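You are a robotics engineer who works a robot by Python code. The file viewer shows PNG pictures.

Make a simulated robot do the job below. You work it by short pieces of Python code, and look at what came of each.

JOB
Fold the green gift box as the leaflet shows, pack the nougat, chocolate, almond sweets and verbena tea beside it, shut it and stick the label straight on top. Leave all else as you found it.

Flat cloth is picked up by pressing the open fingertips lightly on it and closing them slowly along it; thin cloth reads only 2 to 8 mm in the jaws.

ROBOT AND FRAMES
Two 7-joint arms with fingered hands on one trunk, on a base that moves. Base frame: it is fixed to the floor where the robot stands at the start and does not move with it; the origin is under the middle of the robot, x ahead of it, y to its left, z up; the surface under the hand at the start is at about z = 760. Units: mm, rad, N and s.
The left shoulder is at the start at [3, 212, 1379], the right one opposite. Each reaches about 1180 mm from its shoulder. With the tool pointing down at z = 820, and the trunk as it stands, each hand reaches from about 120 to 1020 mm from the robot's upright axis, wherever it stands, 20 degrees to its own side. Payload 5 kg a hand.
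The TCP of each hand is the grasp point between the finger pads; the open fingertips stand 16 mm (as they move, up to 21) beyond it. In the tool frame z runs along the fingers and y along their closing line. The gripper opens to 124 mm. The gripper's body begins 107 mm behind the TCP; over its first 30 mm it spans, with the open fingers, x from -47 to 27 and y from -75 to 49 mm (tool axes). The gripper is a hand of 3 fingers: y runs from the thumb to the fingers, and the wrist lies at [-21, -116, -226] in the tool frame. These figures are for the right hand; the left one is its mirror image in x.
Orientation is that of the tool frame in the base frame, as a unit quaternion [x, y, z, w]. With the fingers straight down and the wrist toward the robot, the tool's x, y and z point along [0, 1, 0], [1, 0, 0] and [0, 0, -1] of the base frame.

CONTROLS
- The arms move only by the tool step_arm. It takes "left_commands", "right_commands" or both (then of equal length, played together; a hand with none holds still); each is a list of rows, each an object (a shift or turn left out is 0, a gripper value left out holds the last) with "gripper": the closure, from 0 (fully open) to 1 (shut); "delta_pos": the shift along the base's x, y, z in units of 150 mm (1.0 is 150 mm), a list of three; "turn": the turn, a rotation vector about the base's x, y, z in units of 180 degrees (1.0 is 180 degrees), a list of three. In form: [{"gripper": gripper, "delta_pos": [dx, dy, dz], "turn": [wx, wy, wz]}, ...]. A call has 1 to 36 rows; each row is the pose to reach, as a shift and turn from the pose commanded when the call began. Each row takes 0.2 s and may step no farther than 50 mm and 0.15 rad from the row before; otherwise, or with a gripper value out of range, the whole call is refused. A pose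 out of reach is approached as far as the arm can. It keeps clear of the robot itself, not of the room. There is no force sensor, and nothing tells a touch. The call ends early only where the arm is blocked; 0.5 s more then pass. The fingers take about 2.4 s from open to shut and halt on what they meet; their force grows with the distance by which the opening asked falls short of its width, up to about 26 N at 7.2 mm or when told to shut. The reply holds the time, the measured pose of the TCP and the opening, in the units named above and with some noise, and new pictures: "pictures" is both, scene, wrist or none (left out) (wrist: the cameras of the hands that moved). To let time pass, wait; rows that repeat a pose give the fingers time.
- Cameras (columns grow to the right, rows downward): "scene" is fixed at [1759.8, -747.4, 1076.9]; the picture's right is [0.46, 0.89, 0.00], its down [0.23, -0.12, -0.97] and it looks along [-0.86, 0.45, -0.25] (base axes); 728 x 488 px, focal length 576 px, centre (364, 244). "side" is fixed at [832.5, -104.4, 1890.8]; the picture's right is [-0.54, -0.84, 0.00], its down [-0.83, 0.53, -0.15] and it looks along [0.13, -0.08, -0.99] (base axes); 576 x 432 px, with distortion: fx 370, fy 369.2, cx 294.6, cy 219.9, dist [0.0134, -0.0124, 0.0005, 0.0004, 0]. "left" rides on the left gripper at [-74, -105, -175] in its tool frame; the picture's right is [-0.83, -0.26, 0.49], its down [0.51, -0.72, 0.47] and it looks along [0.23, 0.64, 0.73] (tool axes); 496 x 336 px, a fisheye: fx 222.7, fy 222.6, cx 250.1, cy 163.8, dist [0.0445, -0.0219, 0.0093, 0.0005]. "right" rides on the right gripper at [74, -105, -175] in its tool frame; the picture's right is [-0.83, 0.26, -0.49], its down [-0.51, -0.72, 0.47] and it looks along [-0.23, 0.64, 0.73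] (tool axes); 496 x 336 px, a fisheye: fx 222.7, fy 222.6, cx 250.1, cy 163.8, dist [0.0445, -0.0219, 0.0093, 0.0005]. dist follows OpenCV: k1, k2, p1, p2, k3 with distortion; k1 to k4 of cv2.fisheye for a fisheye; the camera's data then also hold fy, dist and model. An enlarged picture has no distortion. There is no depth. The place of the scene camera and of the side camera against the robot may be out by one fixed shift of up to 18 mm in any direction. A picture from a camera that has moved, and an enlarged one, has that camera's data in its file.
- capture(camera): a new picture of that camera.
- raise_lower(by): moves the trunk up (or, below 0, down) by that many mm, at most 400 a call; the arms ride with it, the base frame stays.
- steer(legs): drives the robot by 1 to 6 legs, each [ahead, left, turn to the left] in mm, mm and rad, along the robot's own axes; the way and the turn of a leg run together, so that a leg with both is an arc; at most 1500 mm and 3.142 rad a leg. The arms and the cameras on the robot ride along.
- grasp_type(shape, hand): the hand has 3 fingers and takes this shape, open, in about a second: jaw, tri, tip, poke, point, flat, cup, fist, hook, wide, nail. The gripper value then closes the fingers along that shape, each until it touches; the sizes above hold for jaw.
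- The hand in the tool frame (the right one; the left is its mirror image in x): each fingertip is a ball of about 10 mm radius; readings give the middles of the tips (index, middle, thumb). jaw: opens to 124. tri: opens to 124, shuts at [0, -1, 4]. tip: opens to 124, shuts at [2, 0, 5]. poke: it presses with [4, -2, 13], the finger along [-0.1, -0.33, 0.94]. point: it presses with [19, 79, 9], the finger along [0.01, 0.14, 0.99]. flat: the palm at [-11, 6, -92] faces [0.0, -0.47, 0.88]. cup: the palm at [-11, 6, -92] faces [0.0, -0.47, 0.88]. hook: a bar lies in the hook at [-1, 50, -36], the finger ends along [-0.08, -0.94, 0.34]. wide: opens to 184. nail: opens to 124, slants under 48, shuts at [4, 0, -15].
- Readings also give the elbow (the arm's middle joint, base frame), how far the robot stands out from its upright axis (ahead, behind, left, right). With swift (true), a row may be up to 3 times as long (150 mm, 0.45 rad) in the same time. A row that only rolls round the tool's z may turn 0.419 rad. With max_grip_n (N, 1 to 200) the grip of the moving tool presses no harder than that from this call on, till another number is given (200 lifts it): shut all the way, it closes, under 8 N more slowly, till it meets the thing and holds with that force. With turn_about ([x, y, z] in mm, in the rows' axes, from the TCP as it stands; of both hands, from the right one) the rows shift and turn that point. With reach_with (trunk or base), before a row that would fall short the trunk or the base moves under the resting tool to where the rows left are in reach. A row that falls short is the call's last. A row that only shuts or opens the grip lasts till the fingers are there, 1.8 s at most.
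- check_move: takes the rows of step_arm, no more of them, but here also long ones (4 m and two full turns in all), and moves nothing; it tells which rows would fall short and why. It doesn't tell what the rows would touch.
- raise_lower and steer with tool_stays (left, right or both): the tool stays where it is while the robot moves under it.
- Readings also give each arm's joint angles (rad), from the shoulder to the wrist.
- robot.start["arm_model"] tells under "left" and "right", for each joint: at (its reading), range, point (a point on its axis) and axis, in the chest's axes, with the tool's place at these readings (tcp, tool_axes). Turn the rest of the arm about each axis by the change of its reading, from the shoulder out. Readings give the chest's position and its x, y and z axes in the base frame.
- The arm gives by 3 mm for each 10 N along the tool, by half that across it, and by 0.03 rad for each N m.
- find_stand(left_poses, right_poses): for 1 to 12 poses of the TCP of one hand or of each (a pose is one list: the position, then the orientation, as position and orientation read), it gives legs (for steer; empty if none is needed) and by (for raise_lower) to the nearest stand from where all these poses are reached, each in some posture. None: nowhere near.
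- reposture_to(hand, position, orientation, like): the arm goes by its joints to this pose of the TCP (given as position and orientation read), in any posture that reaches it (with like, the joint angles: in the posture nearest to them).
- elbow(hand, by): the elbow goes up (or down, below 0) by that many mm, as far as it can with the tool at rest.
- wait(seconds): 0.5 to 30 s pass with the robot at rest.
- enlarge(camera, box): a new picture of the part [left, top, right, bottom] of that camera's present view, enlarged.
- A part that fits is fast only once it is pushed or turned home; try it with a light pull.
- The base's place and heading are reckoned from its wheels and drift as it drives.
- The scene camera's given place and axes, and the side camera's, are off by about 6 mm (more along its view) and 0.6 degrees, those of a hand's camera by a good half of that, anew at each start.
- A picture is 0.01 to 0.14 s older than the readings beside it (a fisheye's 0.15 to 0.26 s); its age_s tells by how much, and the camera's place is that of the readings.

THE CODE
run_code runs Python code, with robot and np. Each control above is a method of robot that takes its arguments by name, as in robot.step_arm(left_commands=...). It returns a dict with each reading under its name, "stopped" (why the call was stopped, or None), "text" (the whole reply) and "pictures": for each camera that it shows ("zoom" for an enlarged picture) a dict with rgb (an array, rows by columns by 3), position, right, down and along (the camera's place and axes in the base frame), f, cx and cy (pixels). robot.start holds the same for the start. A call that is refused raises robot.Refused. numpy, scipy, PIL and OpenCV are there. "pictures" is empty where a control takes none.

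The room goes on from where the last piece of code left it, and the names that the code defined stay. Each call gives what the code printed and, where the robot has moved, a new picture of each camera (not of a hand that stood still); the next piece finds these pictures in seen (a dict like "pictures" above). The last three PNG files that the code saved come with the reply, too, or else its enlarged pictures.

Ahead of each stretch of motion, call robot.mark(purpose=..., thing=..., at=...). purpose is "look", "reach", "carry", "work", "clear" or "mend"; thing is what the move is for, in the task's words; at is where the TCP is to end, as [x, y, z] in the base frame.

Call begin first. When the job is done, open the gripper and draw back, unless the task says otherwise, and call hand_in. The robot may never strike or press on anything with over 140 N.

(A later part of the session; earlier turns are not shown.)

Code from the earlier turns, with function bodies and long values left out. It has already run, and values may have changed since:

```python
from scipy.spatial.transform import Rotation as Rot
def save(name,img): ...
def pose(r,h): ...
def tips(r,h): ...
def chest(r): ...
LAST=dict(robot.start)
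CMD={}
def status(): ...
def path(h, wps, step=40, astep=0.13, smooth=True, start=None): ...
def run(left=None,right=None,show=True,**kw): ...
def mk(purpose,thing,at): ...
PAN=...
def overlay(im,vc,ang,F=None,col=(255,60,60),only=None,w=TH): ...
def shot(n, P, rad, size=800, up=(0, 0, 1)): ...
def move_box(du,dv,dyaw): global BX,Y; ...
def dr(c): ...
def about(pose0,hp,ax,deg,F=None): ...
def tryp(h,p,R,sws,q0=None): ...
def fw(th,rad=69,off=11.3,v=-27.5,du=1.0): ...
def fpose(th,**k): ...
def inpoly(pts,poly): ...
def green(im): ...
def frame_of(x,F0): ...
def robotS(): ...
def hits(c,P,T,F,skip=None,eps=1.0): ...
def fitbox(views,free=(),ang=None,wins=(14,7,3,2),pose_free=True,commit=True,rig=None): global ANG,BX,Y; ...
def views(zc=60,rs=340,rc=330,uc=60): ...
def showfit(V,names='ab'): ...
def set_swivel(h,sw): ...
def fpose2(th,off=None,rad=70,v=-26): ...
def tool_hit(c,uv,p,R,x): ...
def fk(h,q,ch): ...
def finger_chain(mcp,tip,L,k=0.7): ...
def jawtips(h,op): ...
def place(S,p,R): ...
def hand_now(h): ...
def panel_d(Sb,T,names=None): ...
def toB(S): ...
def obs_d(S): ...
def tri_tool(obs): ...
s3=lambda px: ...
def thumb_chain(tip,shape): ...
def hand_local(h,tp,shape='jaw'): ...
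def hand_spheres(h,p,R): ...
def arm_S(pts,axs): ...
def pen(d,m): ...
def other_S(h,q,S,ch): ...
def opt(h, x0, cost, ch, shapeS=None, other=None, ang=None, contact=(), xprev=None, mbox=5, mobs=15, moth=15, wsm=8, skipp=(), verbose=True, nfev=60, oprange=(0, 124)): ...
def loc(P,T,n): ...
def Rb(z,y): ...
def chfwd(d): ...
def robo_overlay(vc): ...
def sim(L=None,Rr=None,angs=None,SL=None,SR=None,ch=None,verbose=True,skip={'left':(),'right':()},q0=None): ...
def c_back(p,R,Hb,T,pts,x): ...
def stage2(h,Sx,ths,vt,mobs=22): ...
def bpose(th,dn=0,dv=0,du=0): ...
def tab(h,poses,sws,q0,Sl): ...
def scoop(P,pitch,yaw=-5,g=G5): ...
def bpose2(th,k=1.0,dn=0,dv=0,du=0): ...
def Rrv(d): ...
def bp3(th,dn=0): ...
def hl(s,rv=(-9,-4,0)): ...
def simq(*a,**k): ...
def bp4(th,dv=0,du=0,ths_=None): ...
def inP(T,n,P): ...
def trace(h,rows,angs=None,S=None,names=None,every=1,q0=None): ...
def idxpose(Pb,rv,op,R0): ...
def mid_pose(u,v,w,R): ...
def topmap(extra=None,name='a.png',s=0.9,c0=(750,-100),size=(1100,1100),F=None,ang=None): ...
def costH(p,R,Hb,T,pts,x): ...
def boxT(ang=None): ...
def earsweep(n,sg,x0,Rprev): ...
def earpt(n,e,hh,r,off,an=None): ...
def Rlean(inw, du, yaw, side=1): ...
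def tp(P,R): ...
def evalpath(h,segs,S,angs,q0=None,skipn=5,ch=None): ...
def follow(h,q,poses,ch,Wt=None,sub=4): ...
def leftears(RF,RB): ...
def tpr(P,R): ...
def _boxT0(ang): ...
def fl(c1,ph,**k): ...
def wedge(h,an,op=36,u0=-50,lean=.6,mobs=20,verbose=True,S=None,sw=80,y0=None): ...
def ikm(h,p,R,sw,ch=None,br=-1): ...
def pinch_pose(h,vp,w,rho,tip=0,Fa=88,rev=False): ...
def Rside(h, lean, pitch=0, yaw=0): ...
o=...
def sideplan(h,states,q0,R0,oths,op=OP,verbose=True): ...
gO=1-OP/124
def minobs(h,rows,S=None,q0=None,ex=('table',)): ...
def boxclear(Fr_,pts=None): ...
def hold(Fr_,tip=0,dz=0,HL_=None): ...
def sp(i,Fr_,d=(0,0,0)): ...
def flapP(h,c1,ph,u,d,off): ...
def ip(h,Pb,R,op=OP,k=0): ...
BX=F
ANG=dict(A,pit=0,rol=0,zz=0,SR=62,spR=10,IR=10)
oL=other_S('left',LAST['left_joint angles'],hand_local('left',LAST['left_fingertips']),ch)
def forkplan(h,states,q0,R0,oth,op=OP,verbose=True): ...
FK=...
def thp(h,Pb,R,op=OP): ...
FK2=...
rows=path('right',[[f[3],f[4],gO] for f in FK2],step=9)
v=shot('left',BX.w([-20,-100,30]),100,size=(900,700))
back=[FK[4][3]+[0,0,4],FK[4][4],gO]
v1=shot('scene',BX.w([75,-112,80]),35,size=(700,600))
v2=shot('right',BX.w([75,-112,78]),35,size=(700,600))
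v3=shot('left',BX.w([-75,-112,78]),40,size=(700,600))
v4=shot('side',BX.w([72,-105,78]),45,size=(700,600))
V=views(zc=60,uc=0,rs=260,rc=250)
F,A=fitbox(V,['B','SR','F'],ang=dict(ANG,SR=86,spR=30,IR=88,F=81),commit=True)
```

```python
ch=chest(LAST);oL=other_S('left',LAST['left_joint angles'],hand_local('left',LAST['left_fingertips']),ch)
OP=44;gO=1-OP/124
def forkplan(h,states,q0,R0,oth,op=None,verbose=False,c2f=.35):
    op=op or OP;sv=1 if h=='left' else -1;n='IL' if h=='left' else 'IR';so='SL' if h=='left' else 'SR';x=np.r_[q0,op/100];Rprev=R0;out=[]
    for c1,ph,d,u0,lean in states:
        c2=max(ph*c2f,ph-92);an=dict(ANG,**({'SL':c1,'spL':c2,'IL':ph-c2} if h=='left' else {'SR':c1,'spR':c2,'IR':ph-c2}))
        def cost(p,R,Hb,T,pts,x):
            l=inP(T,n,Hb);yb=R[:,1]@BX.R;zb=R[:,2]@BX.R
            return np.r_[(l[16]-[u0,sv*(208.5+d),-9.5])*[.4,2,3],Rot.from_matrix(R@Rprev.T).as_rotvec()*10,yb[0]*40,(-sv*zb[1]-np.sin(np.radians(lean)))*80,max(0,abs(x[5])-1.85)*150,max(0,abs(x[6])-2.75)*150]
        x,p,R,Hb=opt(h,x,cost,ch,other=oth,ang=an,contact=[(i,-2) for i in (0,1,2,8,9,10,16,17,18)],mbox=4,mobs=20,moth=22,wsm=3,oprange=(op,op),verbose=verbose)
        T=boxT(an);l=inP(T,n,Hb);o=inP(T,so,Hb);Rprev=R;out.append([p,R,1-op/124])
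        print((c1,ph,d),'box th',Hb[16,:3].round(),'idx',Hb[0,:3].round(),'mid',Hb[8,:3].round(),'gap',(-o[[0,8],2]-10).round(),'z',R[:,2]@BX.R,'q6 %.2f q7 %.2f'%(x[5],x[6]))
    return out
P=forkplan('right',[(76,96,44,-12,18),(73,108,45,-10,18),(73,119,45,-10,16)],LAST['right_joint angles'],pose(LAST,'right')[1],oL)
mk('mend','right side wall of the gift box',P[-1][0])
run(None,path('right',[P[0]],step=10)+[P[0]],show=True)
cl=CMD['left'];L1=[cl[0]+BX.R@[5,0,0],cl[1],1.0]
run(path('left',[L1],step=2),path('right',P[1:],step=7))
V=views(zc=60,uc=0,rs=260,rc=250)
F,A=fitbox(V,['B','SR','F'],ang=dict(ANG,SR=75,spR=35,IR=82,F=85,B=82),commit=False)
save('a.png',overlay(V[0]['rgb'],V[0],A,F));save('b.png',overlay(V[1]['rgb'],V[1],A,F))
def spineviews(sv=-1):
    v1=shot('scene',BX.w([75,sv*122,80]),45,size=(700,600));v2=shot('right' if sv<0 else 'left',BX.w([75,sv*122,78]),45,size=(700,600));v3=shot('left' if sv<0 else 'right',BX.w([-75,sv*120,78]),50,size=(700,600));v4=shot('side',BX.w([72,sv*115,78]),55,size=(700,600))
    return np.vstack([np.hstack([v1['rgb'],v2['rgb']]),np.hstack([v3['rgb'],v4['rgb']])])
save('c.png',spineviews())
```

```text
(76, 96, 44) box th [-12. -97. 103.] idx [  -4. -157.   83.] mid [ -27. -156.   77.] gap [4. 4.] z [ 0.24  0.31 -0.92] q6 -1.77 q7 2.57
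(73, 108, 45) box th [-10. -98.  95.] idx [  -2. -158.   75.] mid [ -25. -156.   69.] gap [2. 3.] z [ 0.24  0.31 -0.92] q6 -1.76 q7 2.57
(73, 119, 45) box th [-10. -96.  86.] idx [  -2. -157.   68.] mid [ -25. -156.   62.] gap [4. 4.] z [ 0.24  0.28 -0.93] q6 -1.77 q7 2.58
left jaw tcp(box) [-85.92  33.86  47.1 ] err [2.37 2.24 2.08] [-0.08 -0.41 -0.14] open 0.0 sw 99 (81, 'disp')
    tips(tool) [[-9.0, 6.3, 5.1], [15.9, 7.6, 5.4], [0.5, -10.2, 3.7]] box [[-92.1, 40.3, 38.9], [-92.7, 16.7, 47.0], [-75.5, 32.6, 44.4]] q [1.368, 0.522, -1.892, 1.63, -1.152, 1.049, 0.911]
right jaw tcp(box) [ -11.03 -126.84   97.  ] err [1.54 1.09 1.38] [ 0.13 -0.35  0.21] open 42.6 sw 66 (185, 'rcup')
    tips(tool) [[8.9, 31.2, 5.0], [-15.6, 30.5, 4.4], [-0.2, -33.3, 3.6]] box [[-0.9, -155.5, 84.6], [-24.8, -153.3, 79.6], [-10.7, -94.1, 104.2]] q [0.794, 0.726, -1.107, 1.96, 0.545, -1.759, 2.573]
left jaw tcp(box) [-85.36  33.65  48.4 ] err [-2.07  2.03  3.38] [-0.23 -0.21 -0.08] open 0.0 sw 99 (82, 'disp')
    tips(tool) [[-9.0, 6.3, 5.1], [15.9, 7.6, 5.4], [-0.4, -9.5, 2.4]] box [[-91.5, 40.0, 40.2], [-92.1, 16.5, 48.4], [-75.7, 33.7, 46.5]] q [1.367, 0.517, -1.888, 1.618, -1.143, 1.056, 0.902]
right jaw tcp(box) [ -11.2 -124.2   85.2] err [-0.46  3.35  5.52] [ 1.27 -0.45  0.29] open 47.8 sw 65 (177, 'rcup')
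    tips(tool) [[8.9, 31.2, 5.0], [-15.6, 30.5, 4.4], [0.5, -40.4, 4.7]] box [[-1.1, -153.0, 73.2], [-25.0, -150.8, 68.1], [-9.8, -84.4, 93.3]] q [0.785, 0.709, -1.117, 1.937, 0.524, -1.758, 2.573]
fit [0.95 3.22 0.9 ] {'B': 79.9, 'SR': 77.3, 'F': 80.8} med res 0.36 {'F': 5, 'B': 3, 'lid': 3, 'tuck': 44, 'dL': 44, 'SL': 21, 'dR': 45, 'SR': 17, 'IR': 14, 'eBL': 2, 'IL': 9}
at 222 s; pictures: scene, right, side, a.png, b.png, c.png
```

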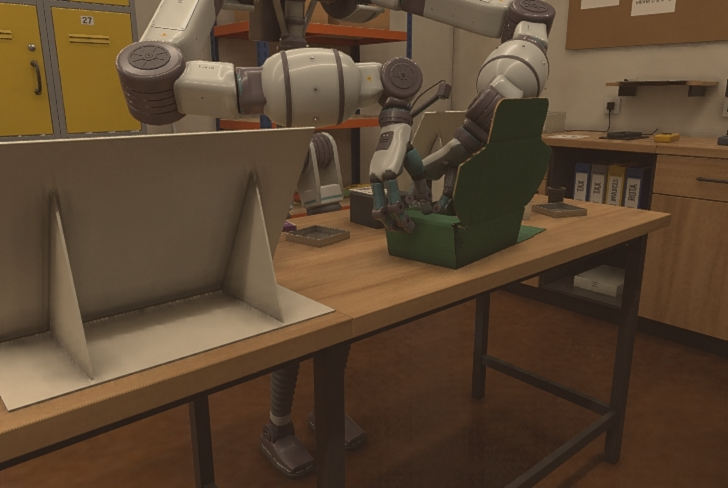

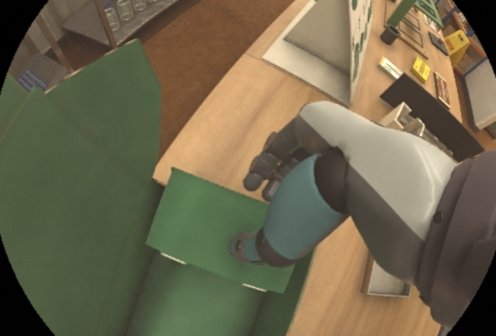

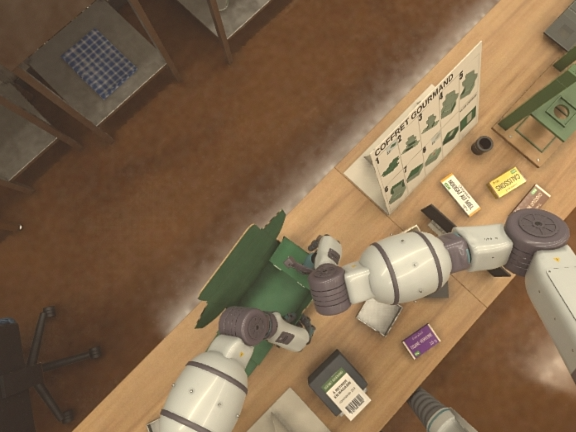

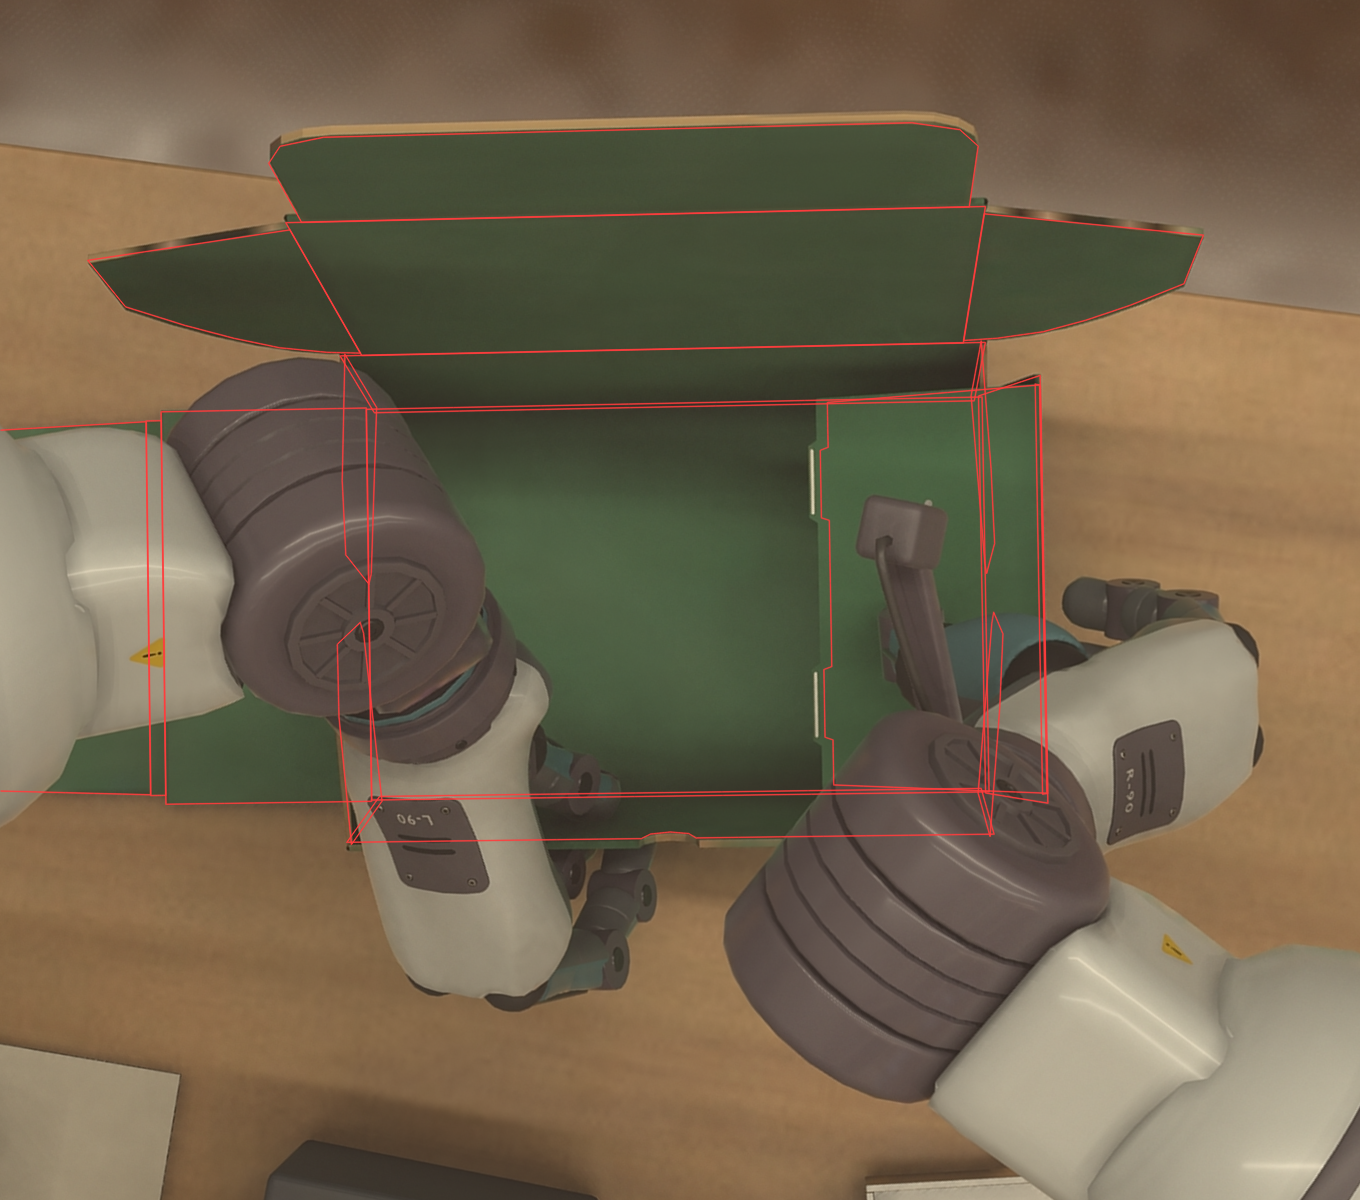

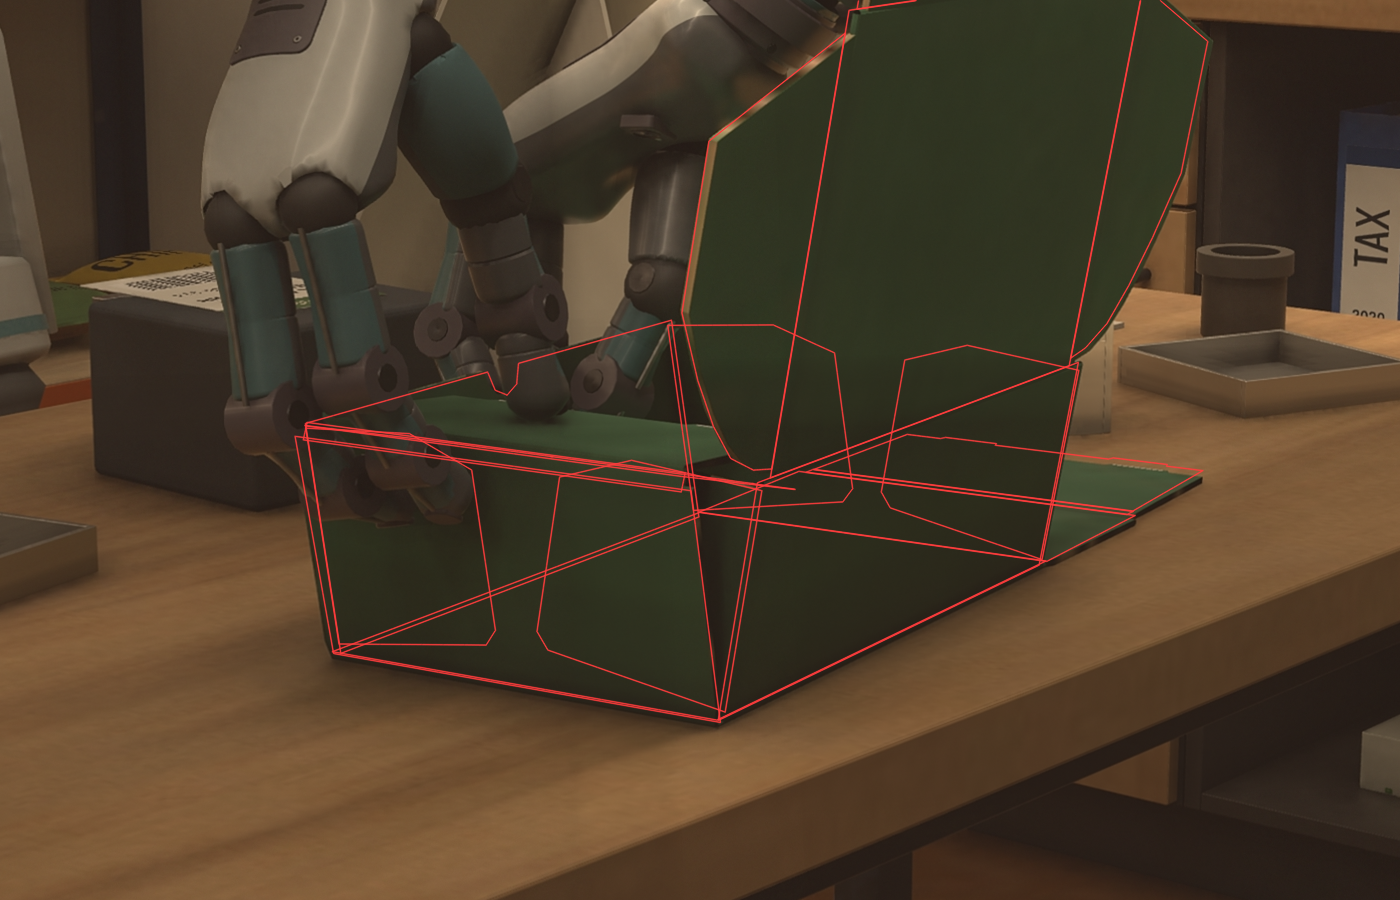

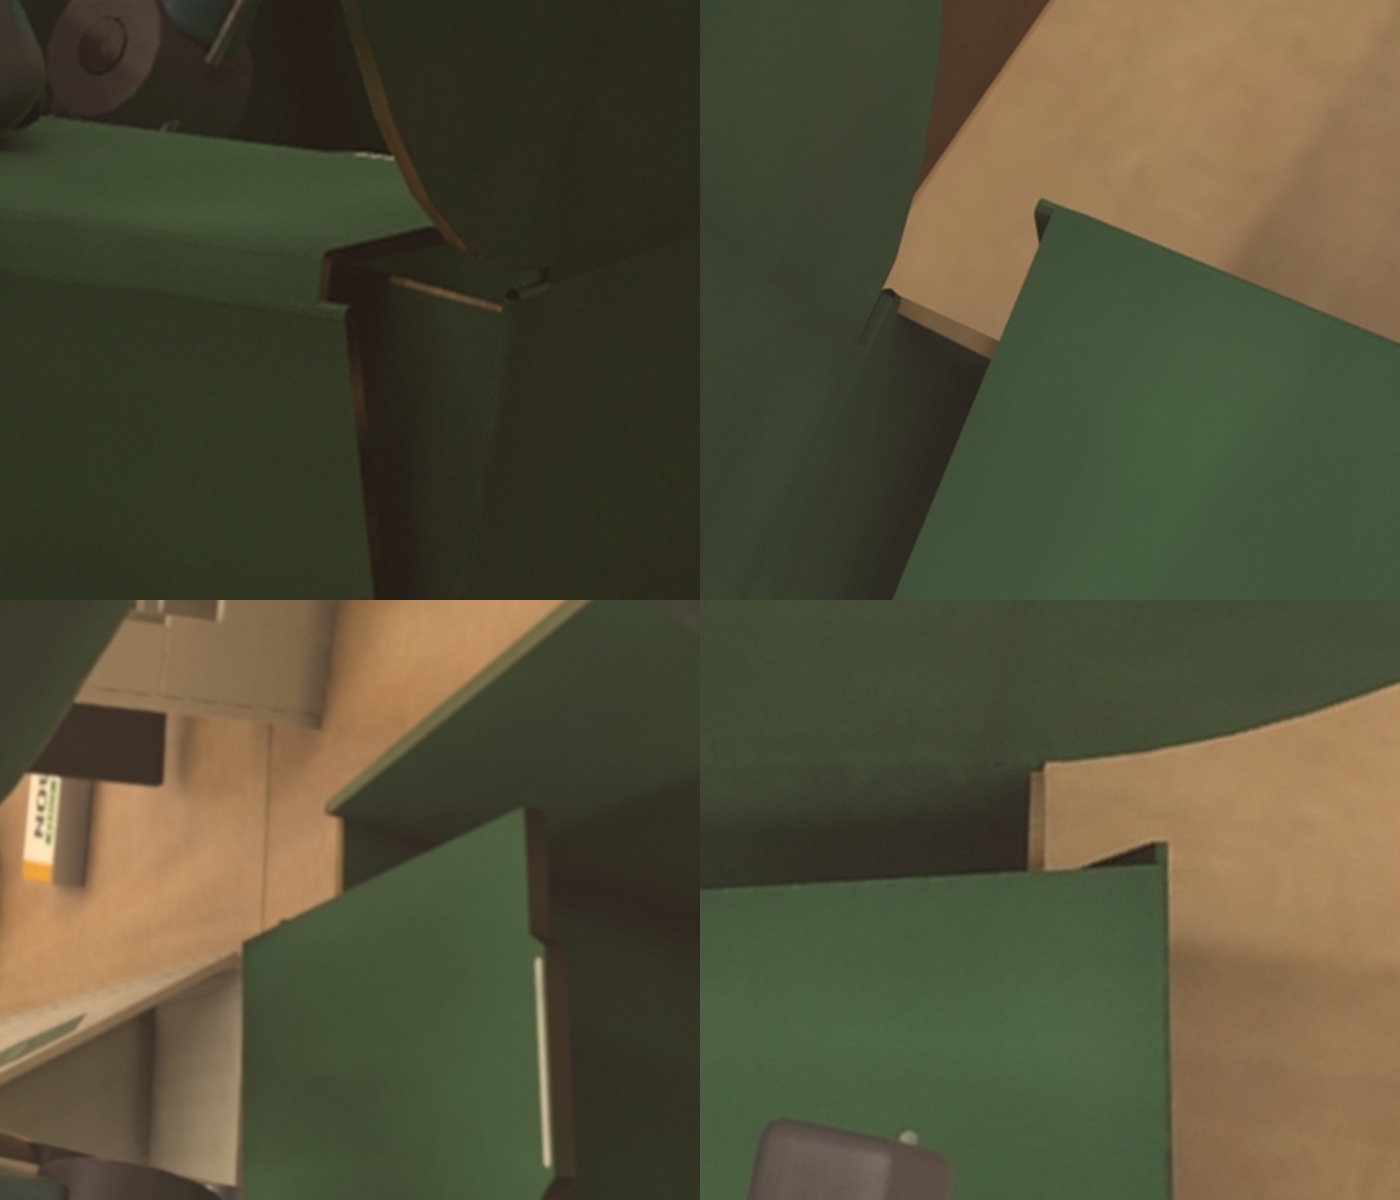

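```python
status()
print(A, F.__dict__ if hasattr(F,'__dict__') else F)
```

```text
left jaw tcp(box) [-85.36  33.65  48.4 ] err [-2.07  2.03  3.38] [-0.23 -0.21 -0.08] open 0.0 sw 99 (82, 'disp')
    tips(tool) [[-9.0, 6.3, 5.1], [15.9, 7.6, 5.4], [-0.4, -9.5, 2.4]] box [[-91.5, 40.0, 40.2], [-92.1, 16.5, 48.4], [-75.7, 33.7, 46.5]] q [1.367, 0.517, -1.888, 1.618, -1.143, 1.056, 0.902]
right jaw tcp(box) [ -11.2 -124.2   85.2] err [-0.46  3.35  5.52] [ 1.27 -0.45  0.29] open 47.8 sw 65 (177, 'rcup')
    tips(tool) [[8.9, 31.2, 5.0], [-15.6, 30.5, 4.4], [0.5, -40.4, 4.7]] box [[-1.1, -153.0, 73.2], [-25.0, -150.8, 68.1], [-9.8, -84.4, 93.3]] q [0.785, 0.709, -1.117, 1.937, 0.524, -1.758, 2.573]
{'F': np.float64(80.82362455049535), 'lid': np.float64(-0.1254952986147923), 'eFR': 85, 'eFL': 86, 'B': np.float64(79.88174445536399), 'pit': 0, 'zz': 0, 'rol': 0, 'SR': np.float64(77.32039690849112), 'SL': np.float64(0.9051527136993756), 'dR': 0, 'eBR': 87, 'dL': 0, 'eBL': 89, 'spR': 35, 'IR': 82} {'O': array([843.99, -37.23, 759.3 ]), 'yaw': np.float64(0.380594405605152), 'R': array([[ 0.93, -0.37,  0.  ],
       [ 0.37,  0.93,  0.  ],
       [ 0.  ,  0.  ,  1.  ]])}
at 222 s; pictures: none, as the robot has not moved
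```

```python
P=BX.w([0,-110,70])
for n,rad in (('scene',130),('side',170),('left',130)):
    vc=shot(n,P,rad,900)
    save(vc['rgb'],'v_'+n+'.png')
```

```text
Traceback (most recent call last):
  File "code136", line 4, in <module>
    save(vc['rgb'],'v_'+n+'.png')
    ~~~~^^^^^^^^^^^^^^^^^^^^^^^^^
  File "code2", line 6, in save
    Image.fromarray(np.ascontiguousarray(img)).save(name)
    ~~~~~~~~~~~~~~~^^^^^^^^^^^^^^^^^^^^^^^^^^^
TypeError: Cannot handle this data type: (1, 1), <U11
at 222 s; pictures: 1648_zoom.png, 1649_zoom.png, 1650_zoom.png
```

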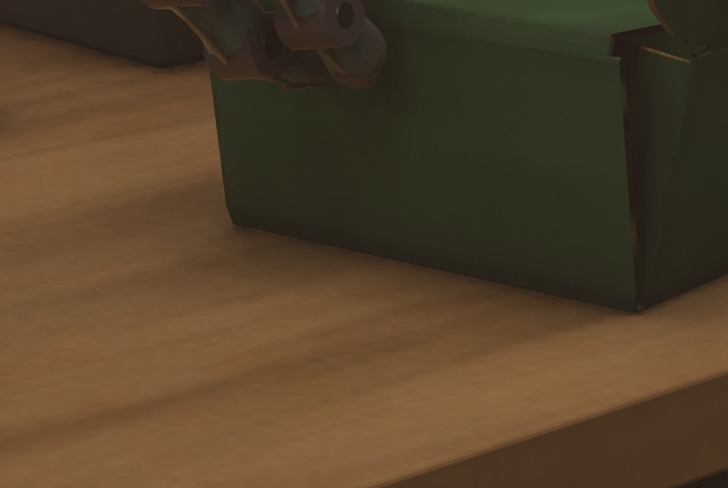

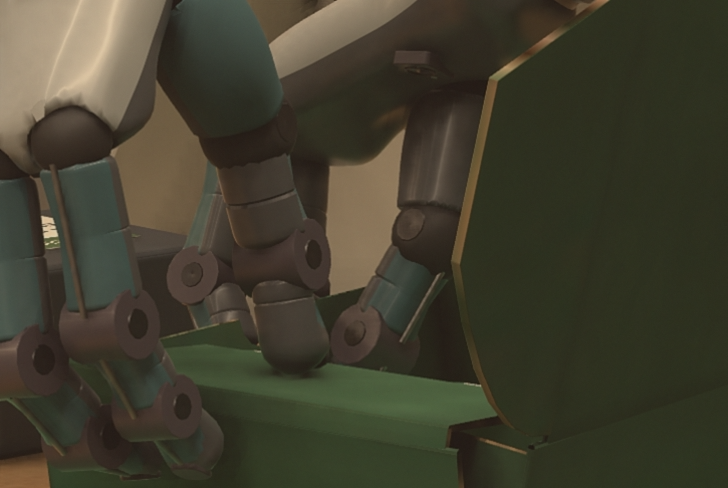

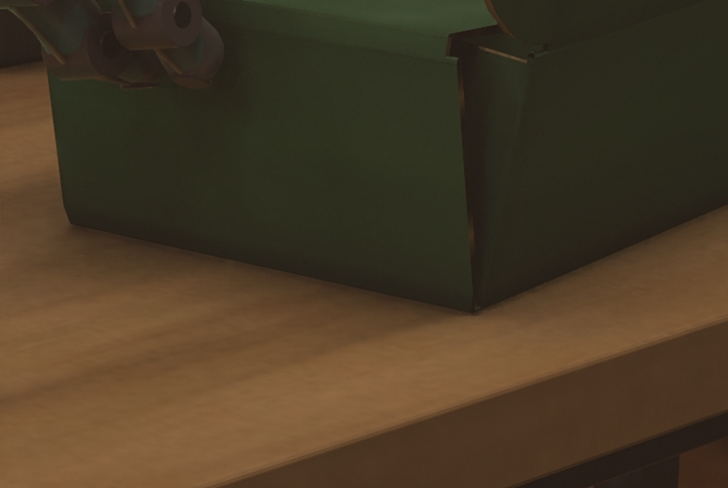

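```python
P=BX.w([0,-110,70])
ims=[]
for n,rad in (('scene',150),('side',190),('left',130)):
    vc=shot(n,P,rad,900)
    save('v_'+n+'.png',vc['rgb'])
```

```text
at 222 s; pictures: v_scene.png, v_side.png, v_left.png
```

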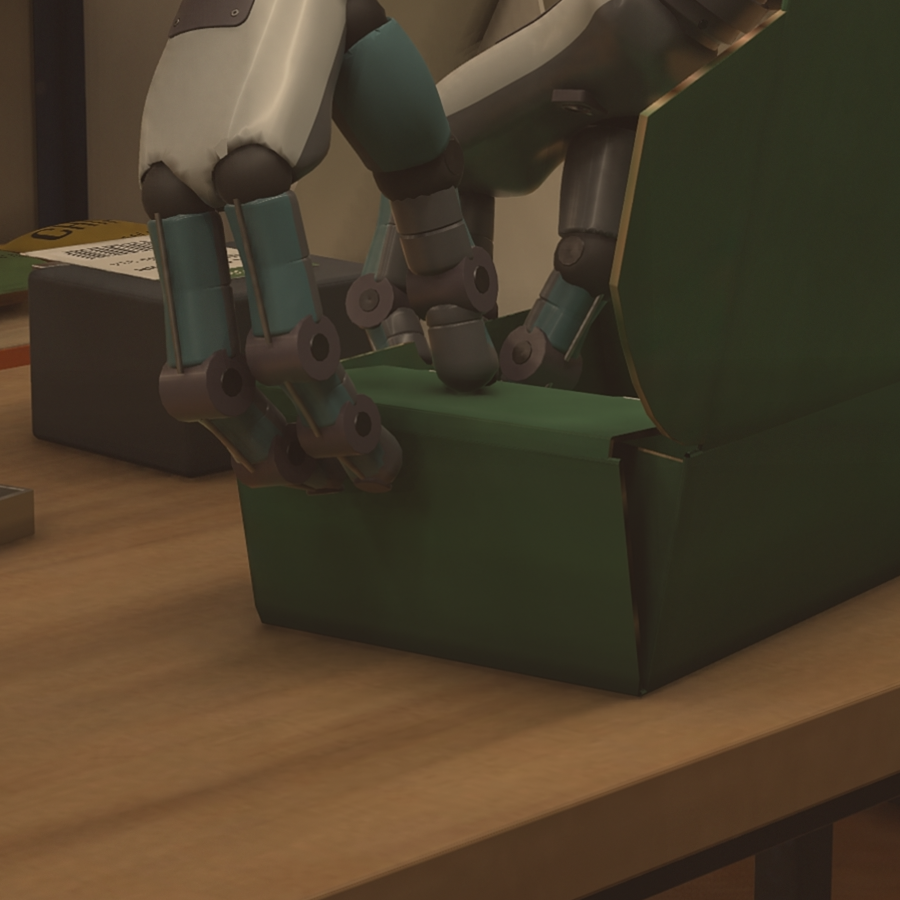

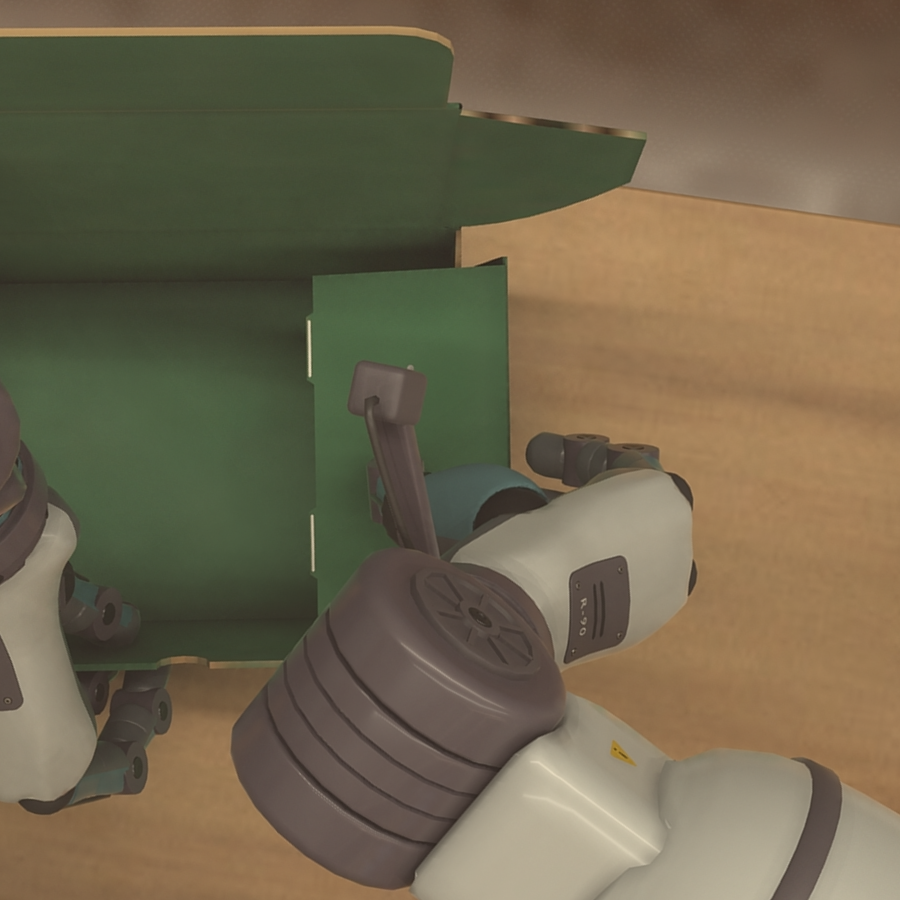

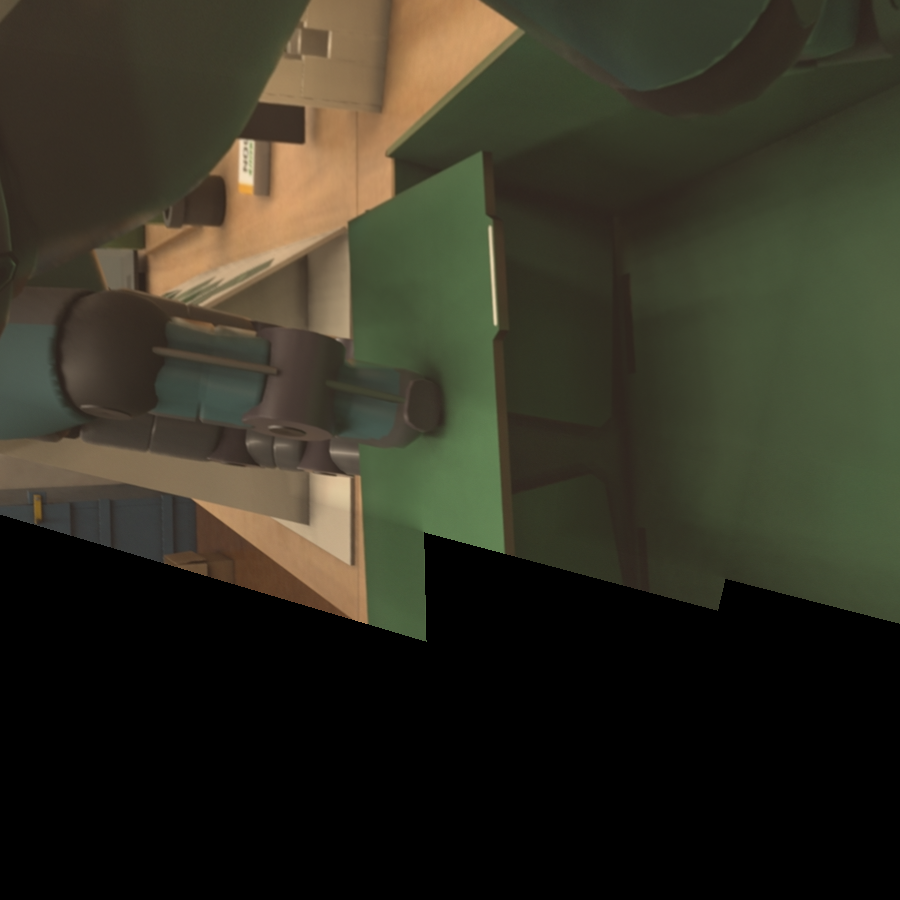

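```python
import os
print(sorted([f for f in os.listdir('.') if not f[0].isdigit()])[:80])
BX=F;ANG=A
im=spineviews(-1)
im=np.clip(im.astype(float)*1.7,0,255).astype(np.uint8)
save('sp.png',im)
```

```text
['.link', '.mark', '.new', '.shown', 'a.png', 'b.png', 'c.png', 'leaf.png', 'map.png', 'now.json', 'o_c.png', 'o_l.png', 'o_r.png', 'pics', 'printed.txt', 'sc.png', 'sc1.png', 'sc2.png', 'sc3.png', 'v_left.png', 'v_scene.png', 'v_side.png']
at 222 s; pictures: sp.png
```

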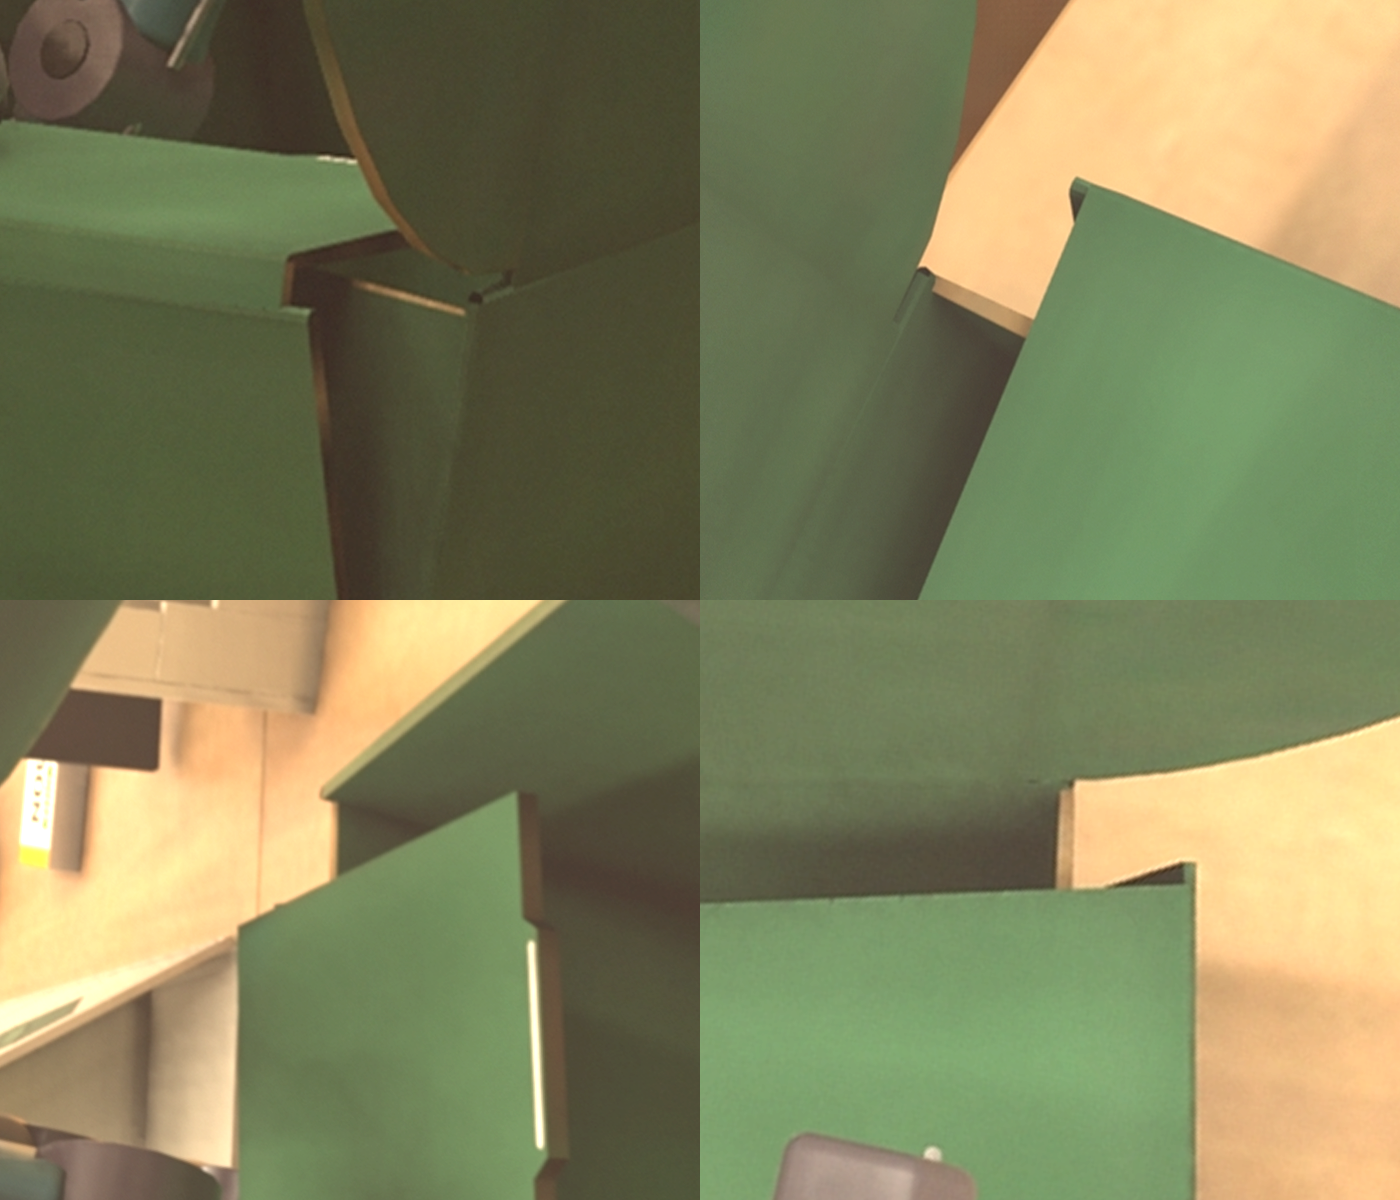

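```python
mk('mend','right side wall',CMD['right'][0]+[0,0,-6])
p,R,g=CMD['right']
r=run(right=path('right',[(p+np.array([0,0,-6.]),R,g)],step=3))
def look(sv=-1,name='sp.png'):
    im=spineviews(sv);save(name,np.clip(im.astype(float)*1.7,0,255).astype(np.uint8))
look()
V=views()
F,A=fitbox(V,['F','B','SR','lid'],ang=ANG)
```

```text
left jaw tcp(box) [-85.95  31.73  48.6 ] err [-2.17  2.01  3.58] [-0.26 -0.36 -0.05] open 0.0 sw 99 (82, 'disp')
    tips(tool) [[-9.0, 6.3, 5.1], [14.7, 7.9, 5.7], [-0.4, -9.5, 2.4]] box [[-92.0, 38.2, 40.3], [-93.3, 15.7, 47.9], [-76.3, 31.6, 46.8]] q [1.365, 0.517, -1.887, 1.614, -1.143, 1.056, 0.901]
right jaw tcp(box) [ -15.12 -124.78   87.5 ] err [-1.37  5.79 13.82] [ 2.63 -0.69  0.47] open 42.6 sw 65 (178, 'rcup')
    tips(tool) [[8.9, 31.2, 5.0], [-15.6, 30.5, 4.4], [0.3, -35.9, 4.4]] box [[-5.4, -153.4, 74.8], [-29.2, -150.8, 69.7], [-13.6, -89.5, 95.3]] q [0.778, 0.712, -1.105, 1.939, 0.534, -1.738, 2.569]
fit [ 0.77 -0.19  0.21] {'F': 80.7, 'B': 81.5, 'SR': 78.9, 'lid': -1.9} med res 0.43 {'F': 3, 'B': 1, 'lid': 5, 'tuck': 54, 'dL': 37, 'SL': 21, 'dR': 46, 'SR': 14, 'IR': 12, 'IL': 9}
at 223 s; pictures: scene, side, sp.png
```

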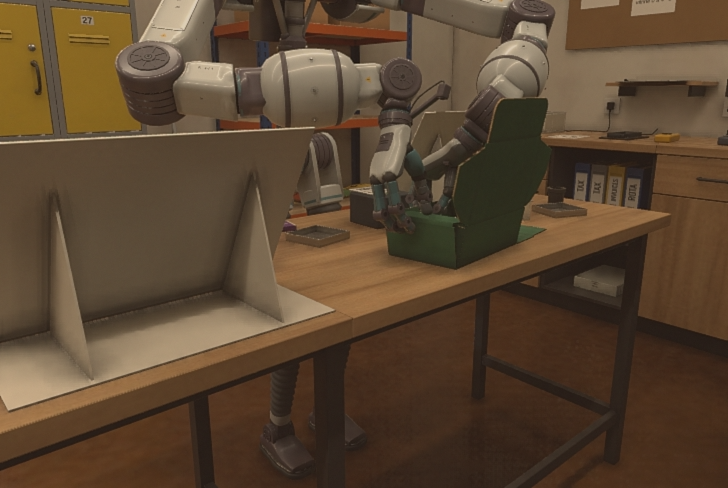

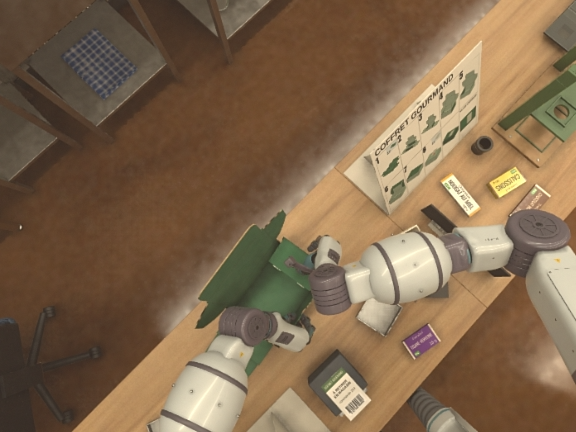

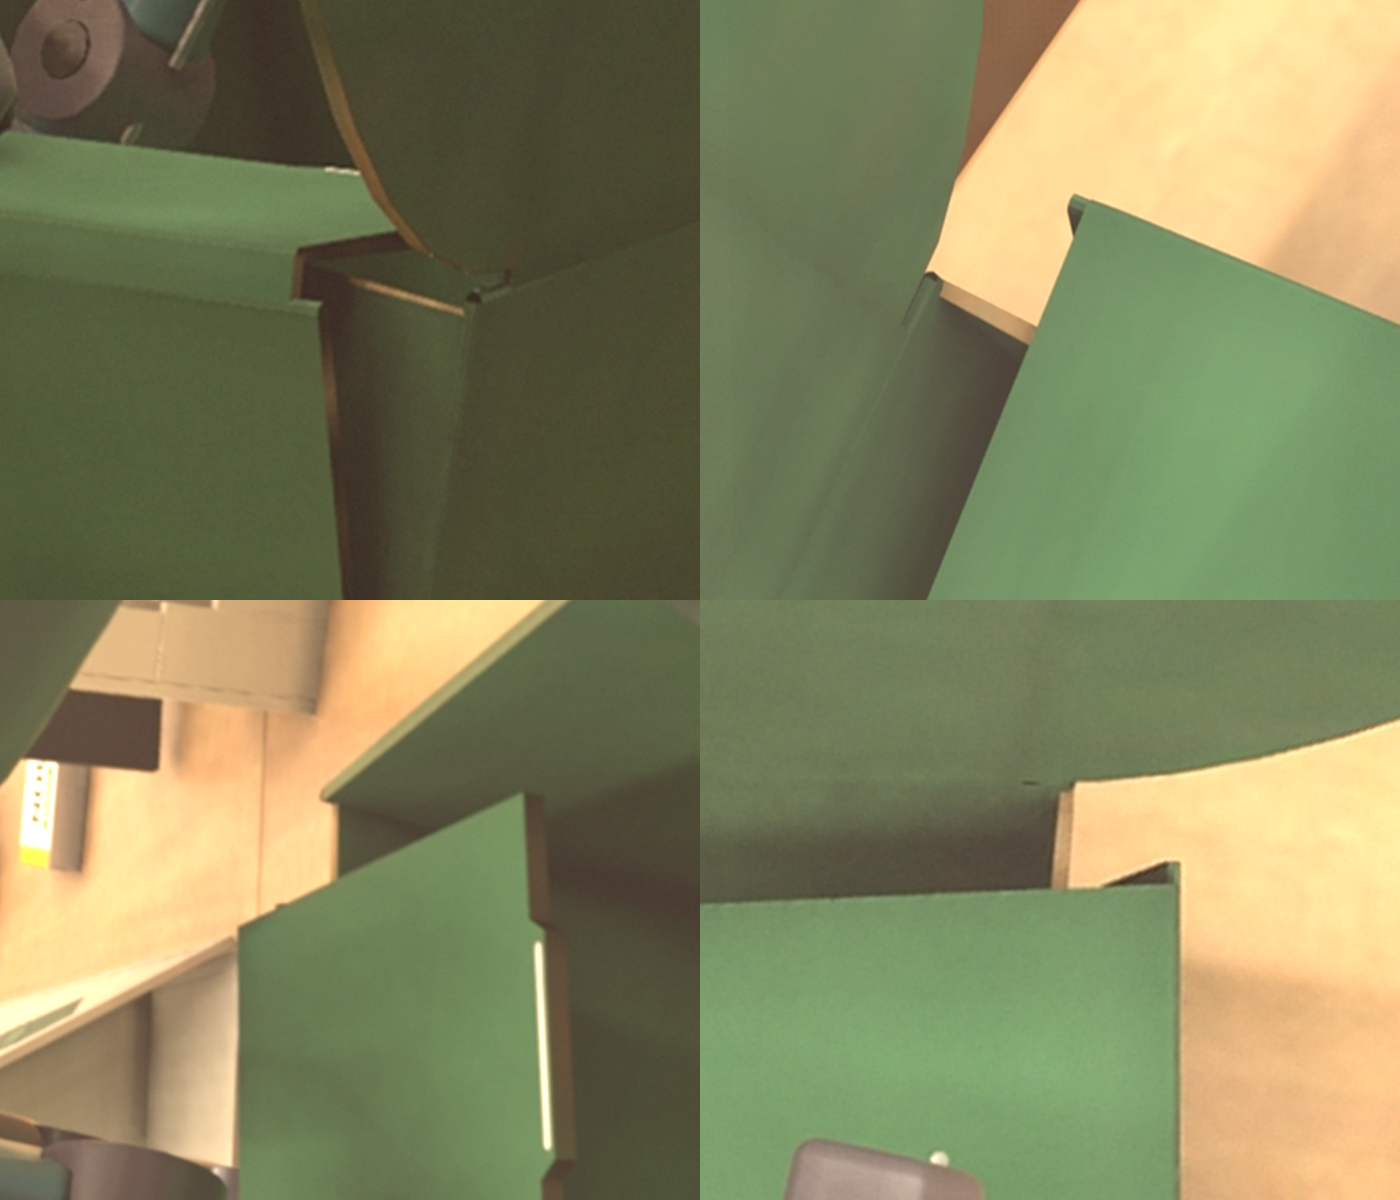

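```python
print({k:(v[0],v[1],v[2],np.array(v[3]).tolist()) for k,v in PAN.items() if k in('B','eBR','eFR','SR','spR','IR')})
BX=F;ANG=A
vs=shot('scene',BX.w([55,-112,80]),60,size=(1400,900))
an=dict(ANG,spR=19,IR=85)
im=np.clip(vs['rgb'].astype(float)*1.8,0,255).astype(np.uint8)
save('a.png',im)
o=overlay(im.copy(),vs,an,BX,['B','eBR','eFR','SR','spR','IR'])
save('b.png',np.array(o))
vl=shot('left',BX.w([-10,-116,25]),75,size=(1200,1000))
save('c.png',np.clip((vl['rgb'].astype(float)/255)**0.7*255*1.9,0,255).astype(np.uint8))
```

```text
{'B': ('base', (77, 0), (0, -1), [[77, -118], [158, -118], [158, 118], [77, 118]]), 'eBR': ('B', (0, -118), (-1, 0), [[80.0, -118.0], [80.0, -185.0], [85.0, -190.0], [139.0, -190.0], [152.0, -165.0], [155.5, -118.0]]), 'eFR': ('F', (0, -118), (-1, 0), [[-80.0, -118.0], [-80.0, -185.0], [-85.0, -190.0], [-139.0, -190.0], [-152.0, -165.0], [-155.5, -118.0]]), 'SR': ('base', (0, -121), (-1, 0), [[-77.5, -121.0], [-77.5, -202.5], [77.5, -202.5], [77.5, -121.0]]), 'spR': ('SR', (0, -202.5), (-1, 0), [[-74.0, -202.5], [-74.0, -208.5], [74.0, -208.5], [74.0, -202.5]]), 'IR': ('spR', (0, -208.5), (-1, 0), [[-73.7, -208.5], [-70.6, -287.5], [-54.0, -287.5], [-53.0, -290.5], [-28.0, -290.5], [-27.0, -287.5], [27.0, -287.5], [28.0, -290.5], [53.0, -290.5], [54.0, -287.5], [70.6, -287.5], [73.7, -208.5]])}
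Traceback (most recent call last):
  File "code140", line 7, in <module>
    o=overlay(im.copy(),vs,an,BX,['B','eBR','eFR','SR','spR','IR'])
  File "code21", line 39, in overlay
    cv2.polylines(im,[(proj(vc,Q)*16).astype(np.int32)],True,col,1,cv2.LINE_AA,4)
    ~~~~~~~~~~~~~^^^^^^^^^^^^^^^^^^^^^^^^^^^^^^^^^^^^^^^^^^^^^^^^^^^^^^^^^^^^^^^^
cv2.error: OpenCV(4.12.0) :-1: error: (-5:Bad argument) in function 'polylines'
> Overload resolution failed:
>  - Scalar value for argument 'color' is longer than 4
>  - Scalar value for argument 'color' is longer than 4
at 223 s; pictures: a.png
```

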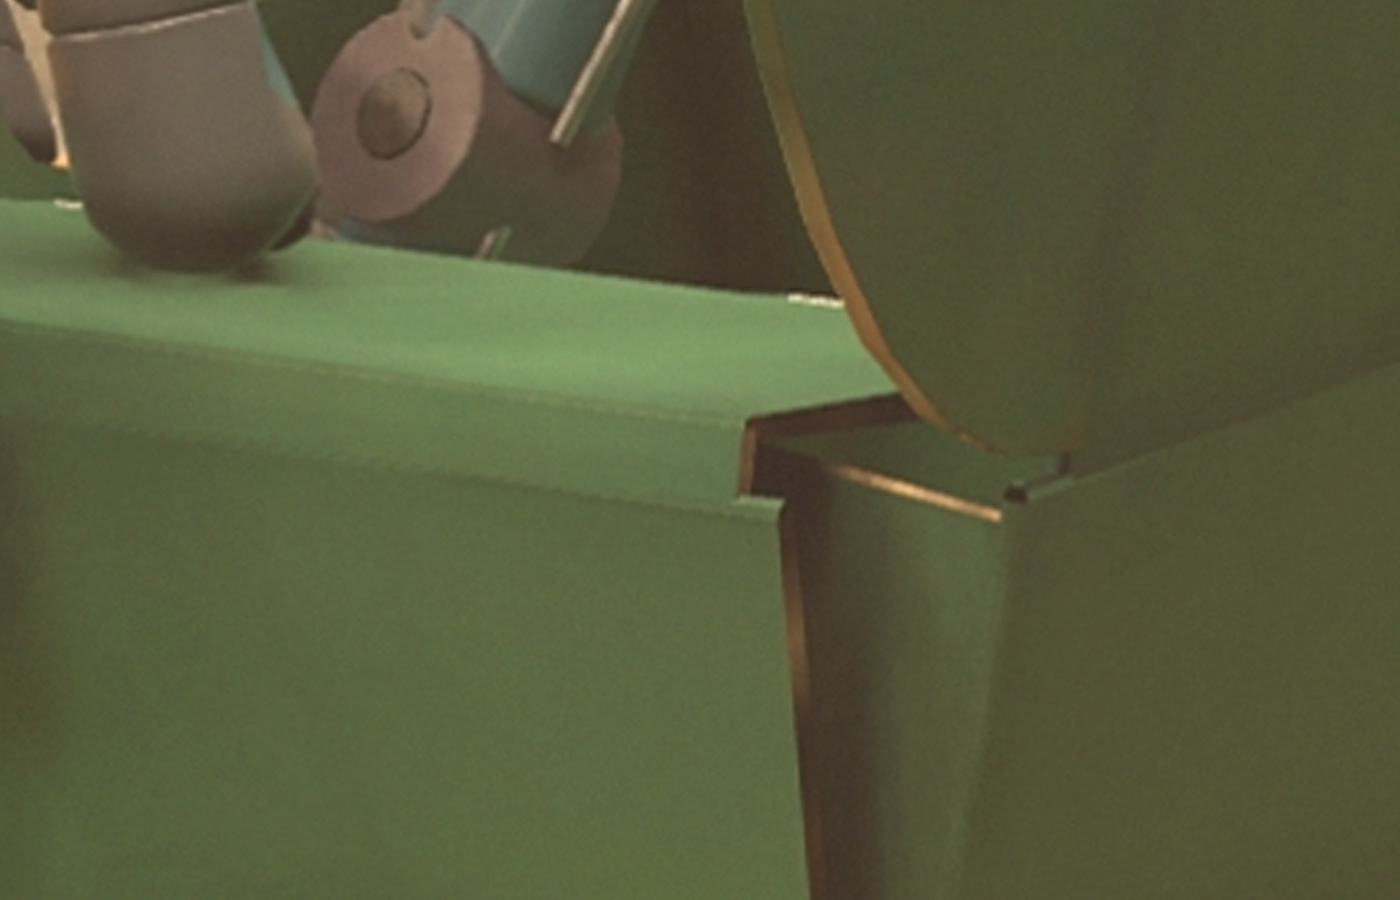

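```python
o=overlay(im.copy(),vs,an,BX,only=['B','eBR','eFR','SR','spR','IR'])
save('b.png',np.array(o) if o is not None else im)
vl=shot('left',BX.w([-10,-116,25]),75,size=(1200,1000))
save('c.png',np.clip((vl['rgb'].astype(float)/255)**0.7*255*1.9,0,255).astype(np.uint8))
```

```text
at 223 s; pictures: b.png, c.png
```

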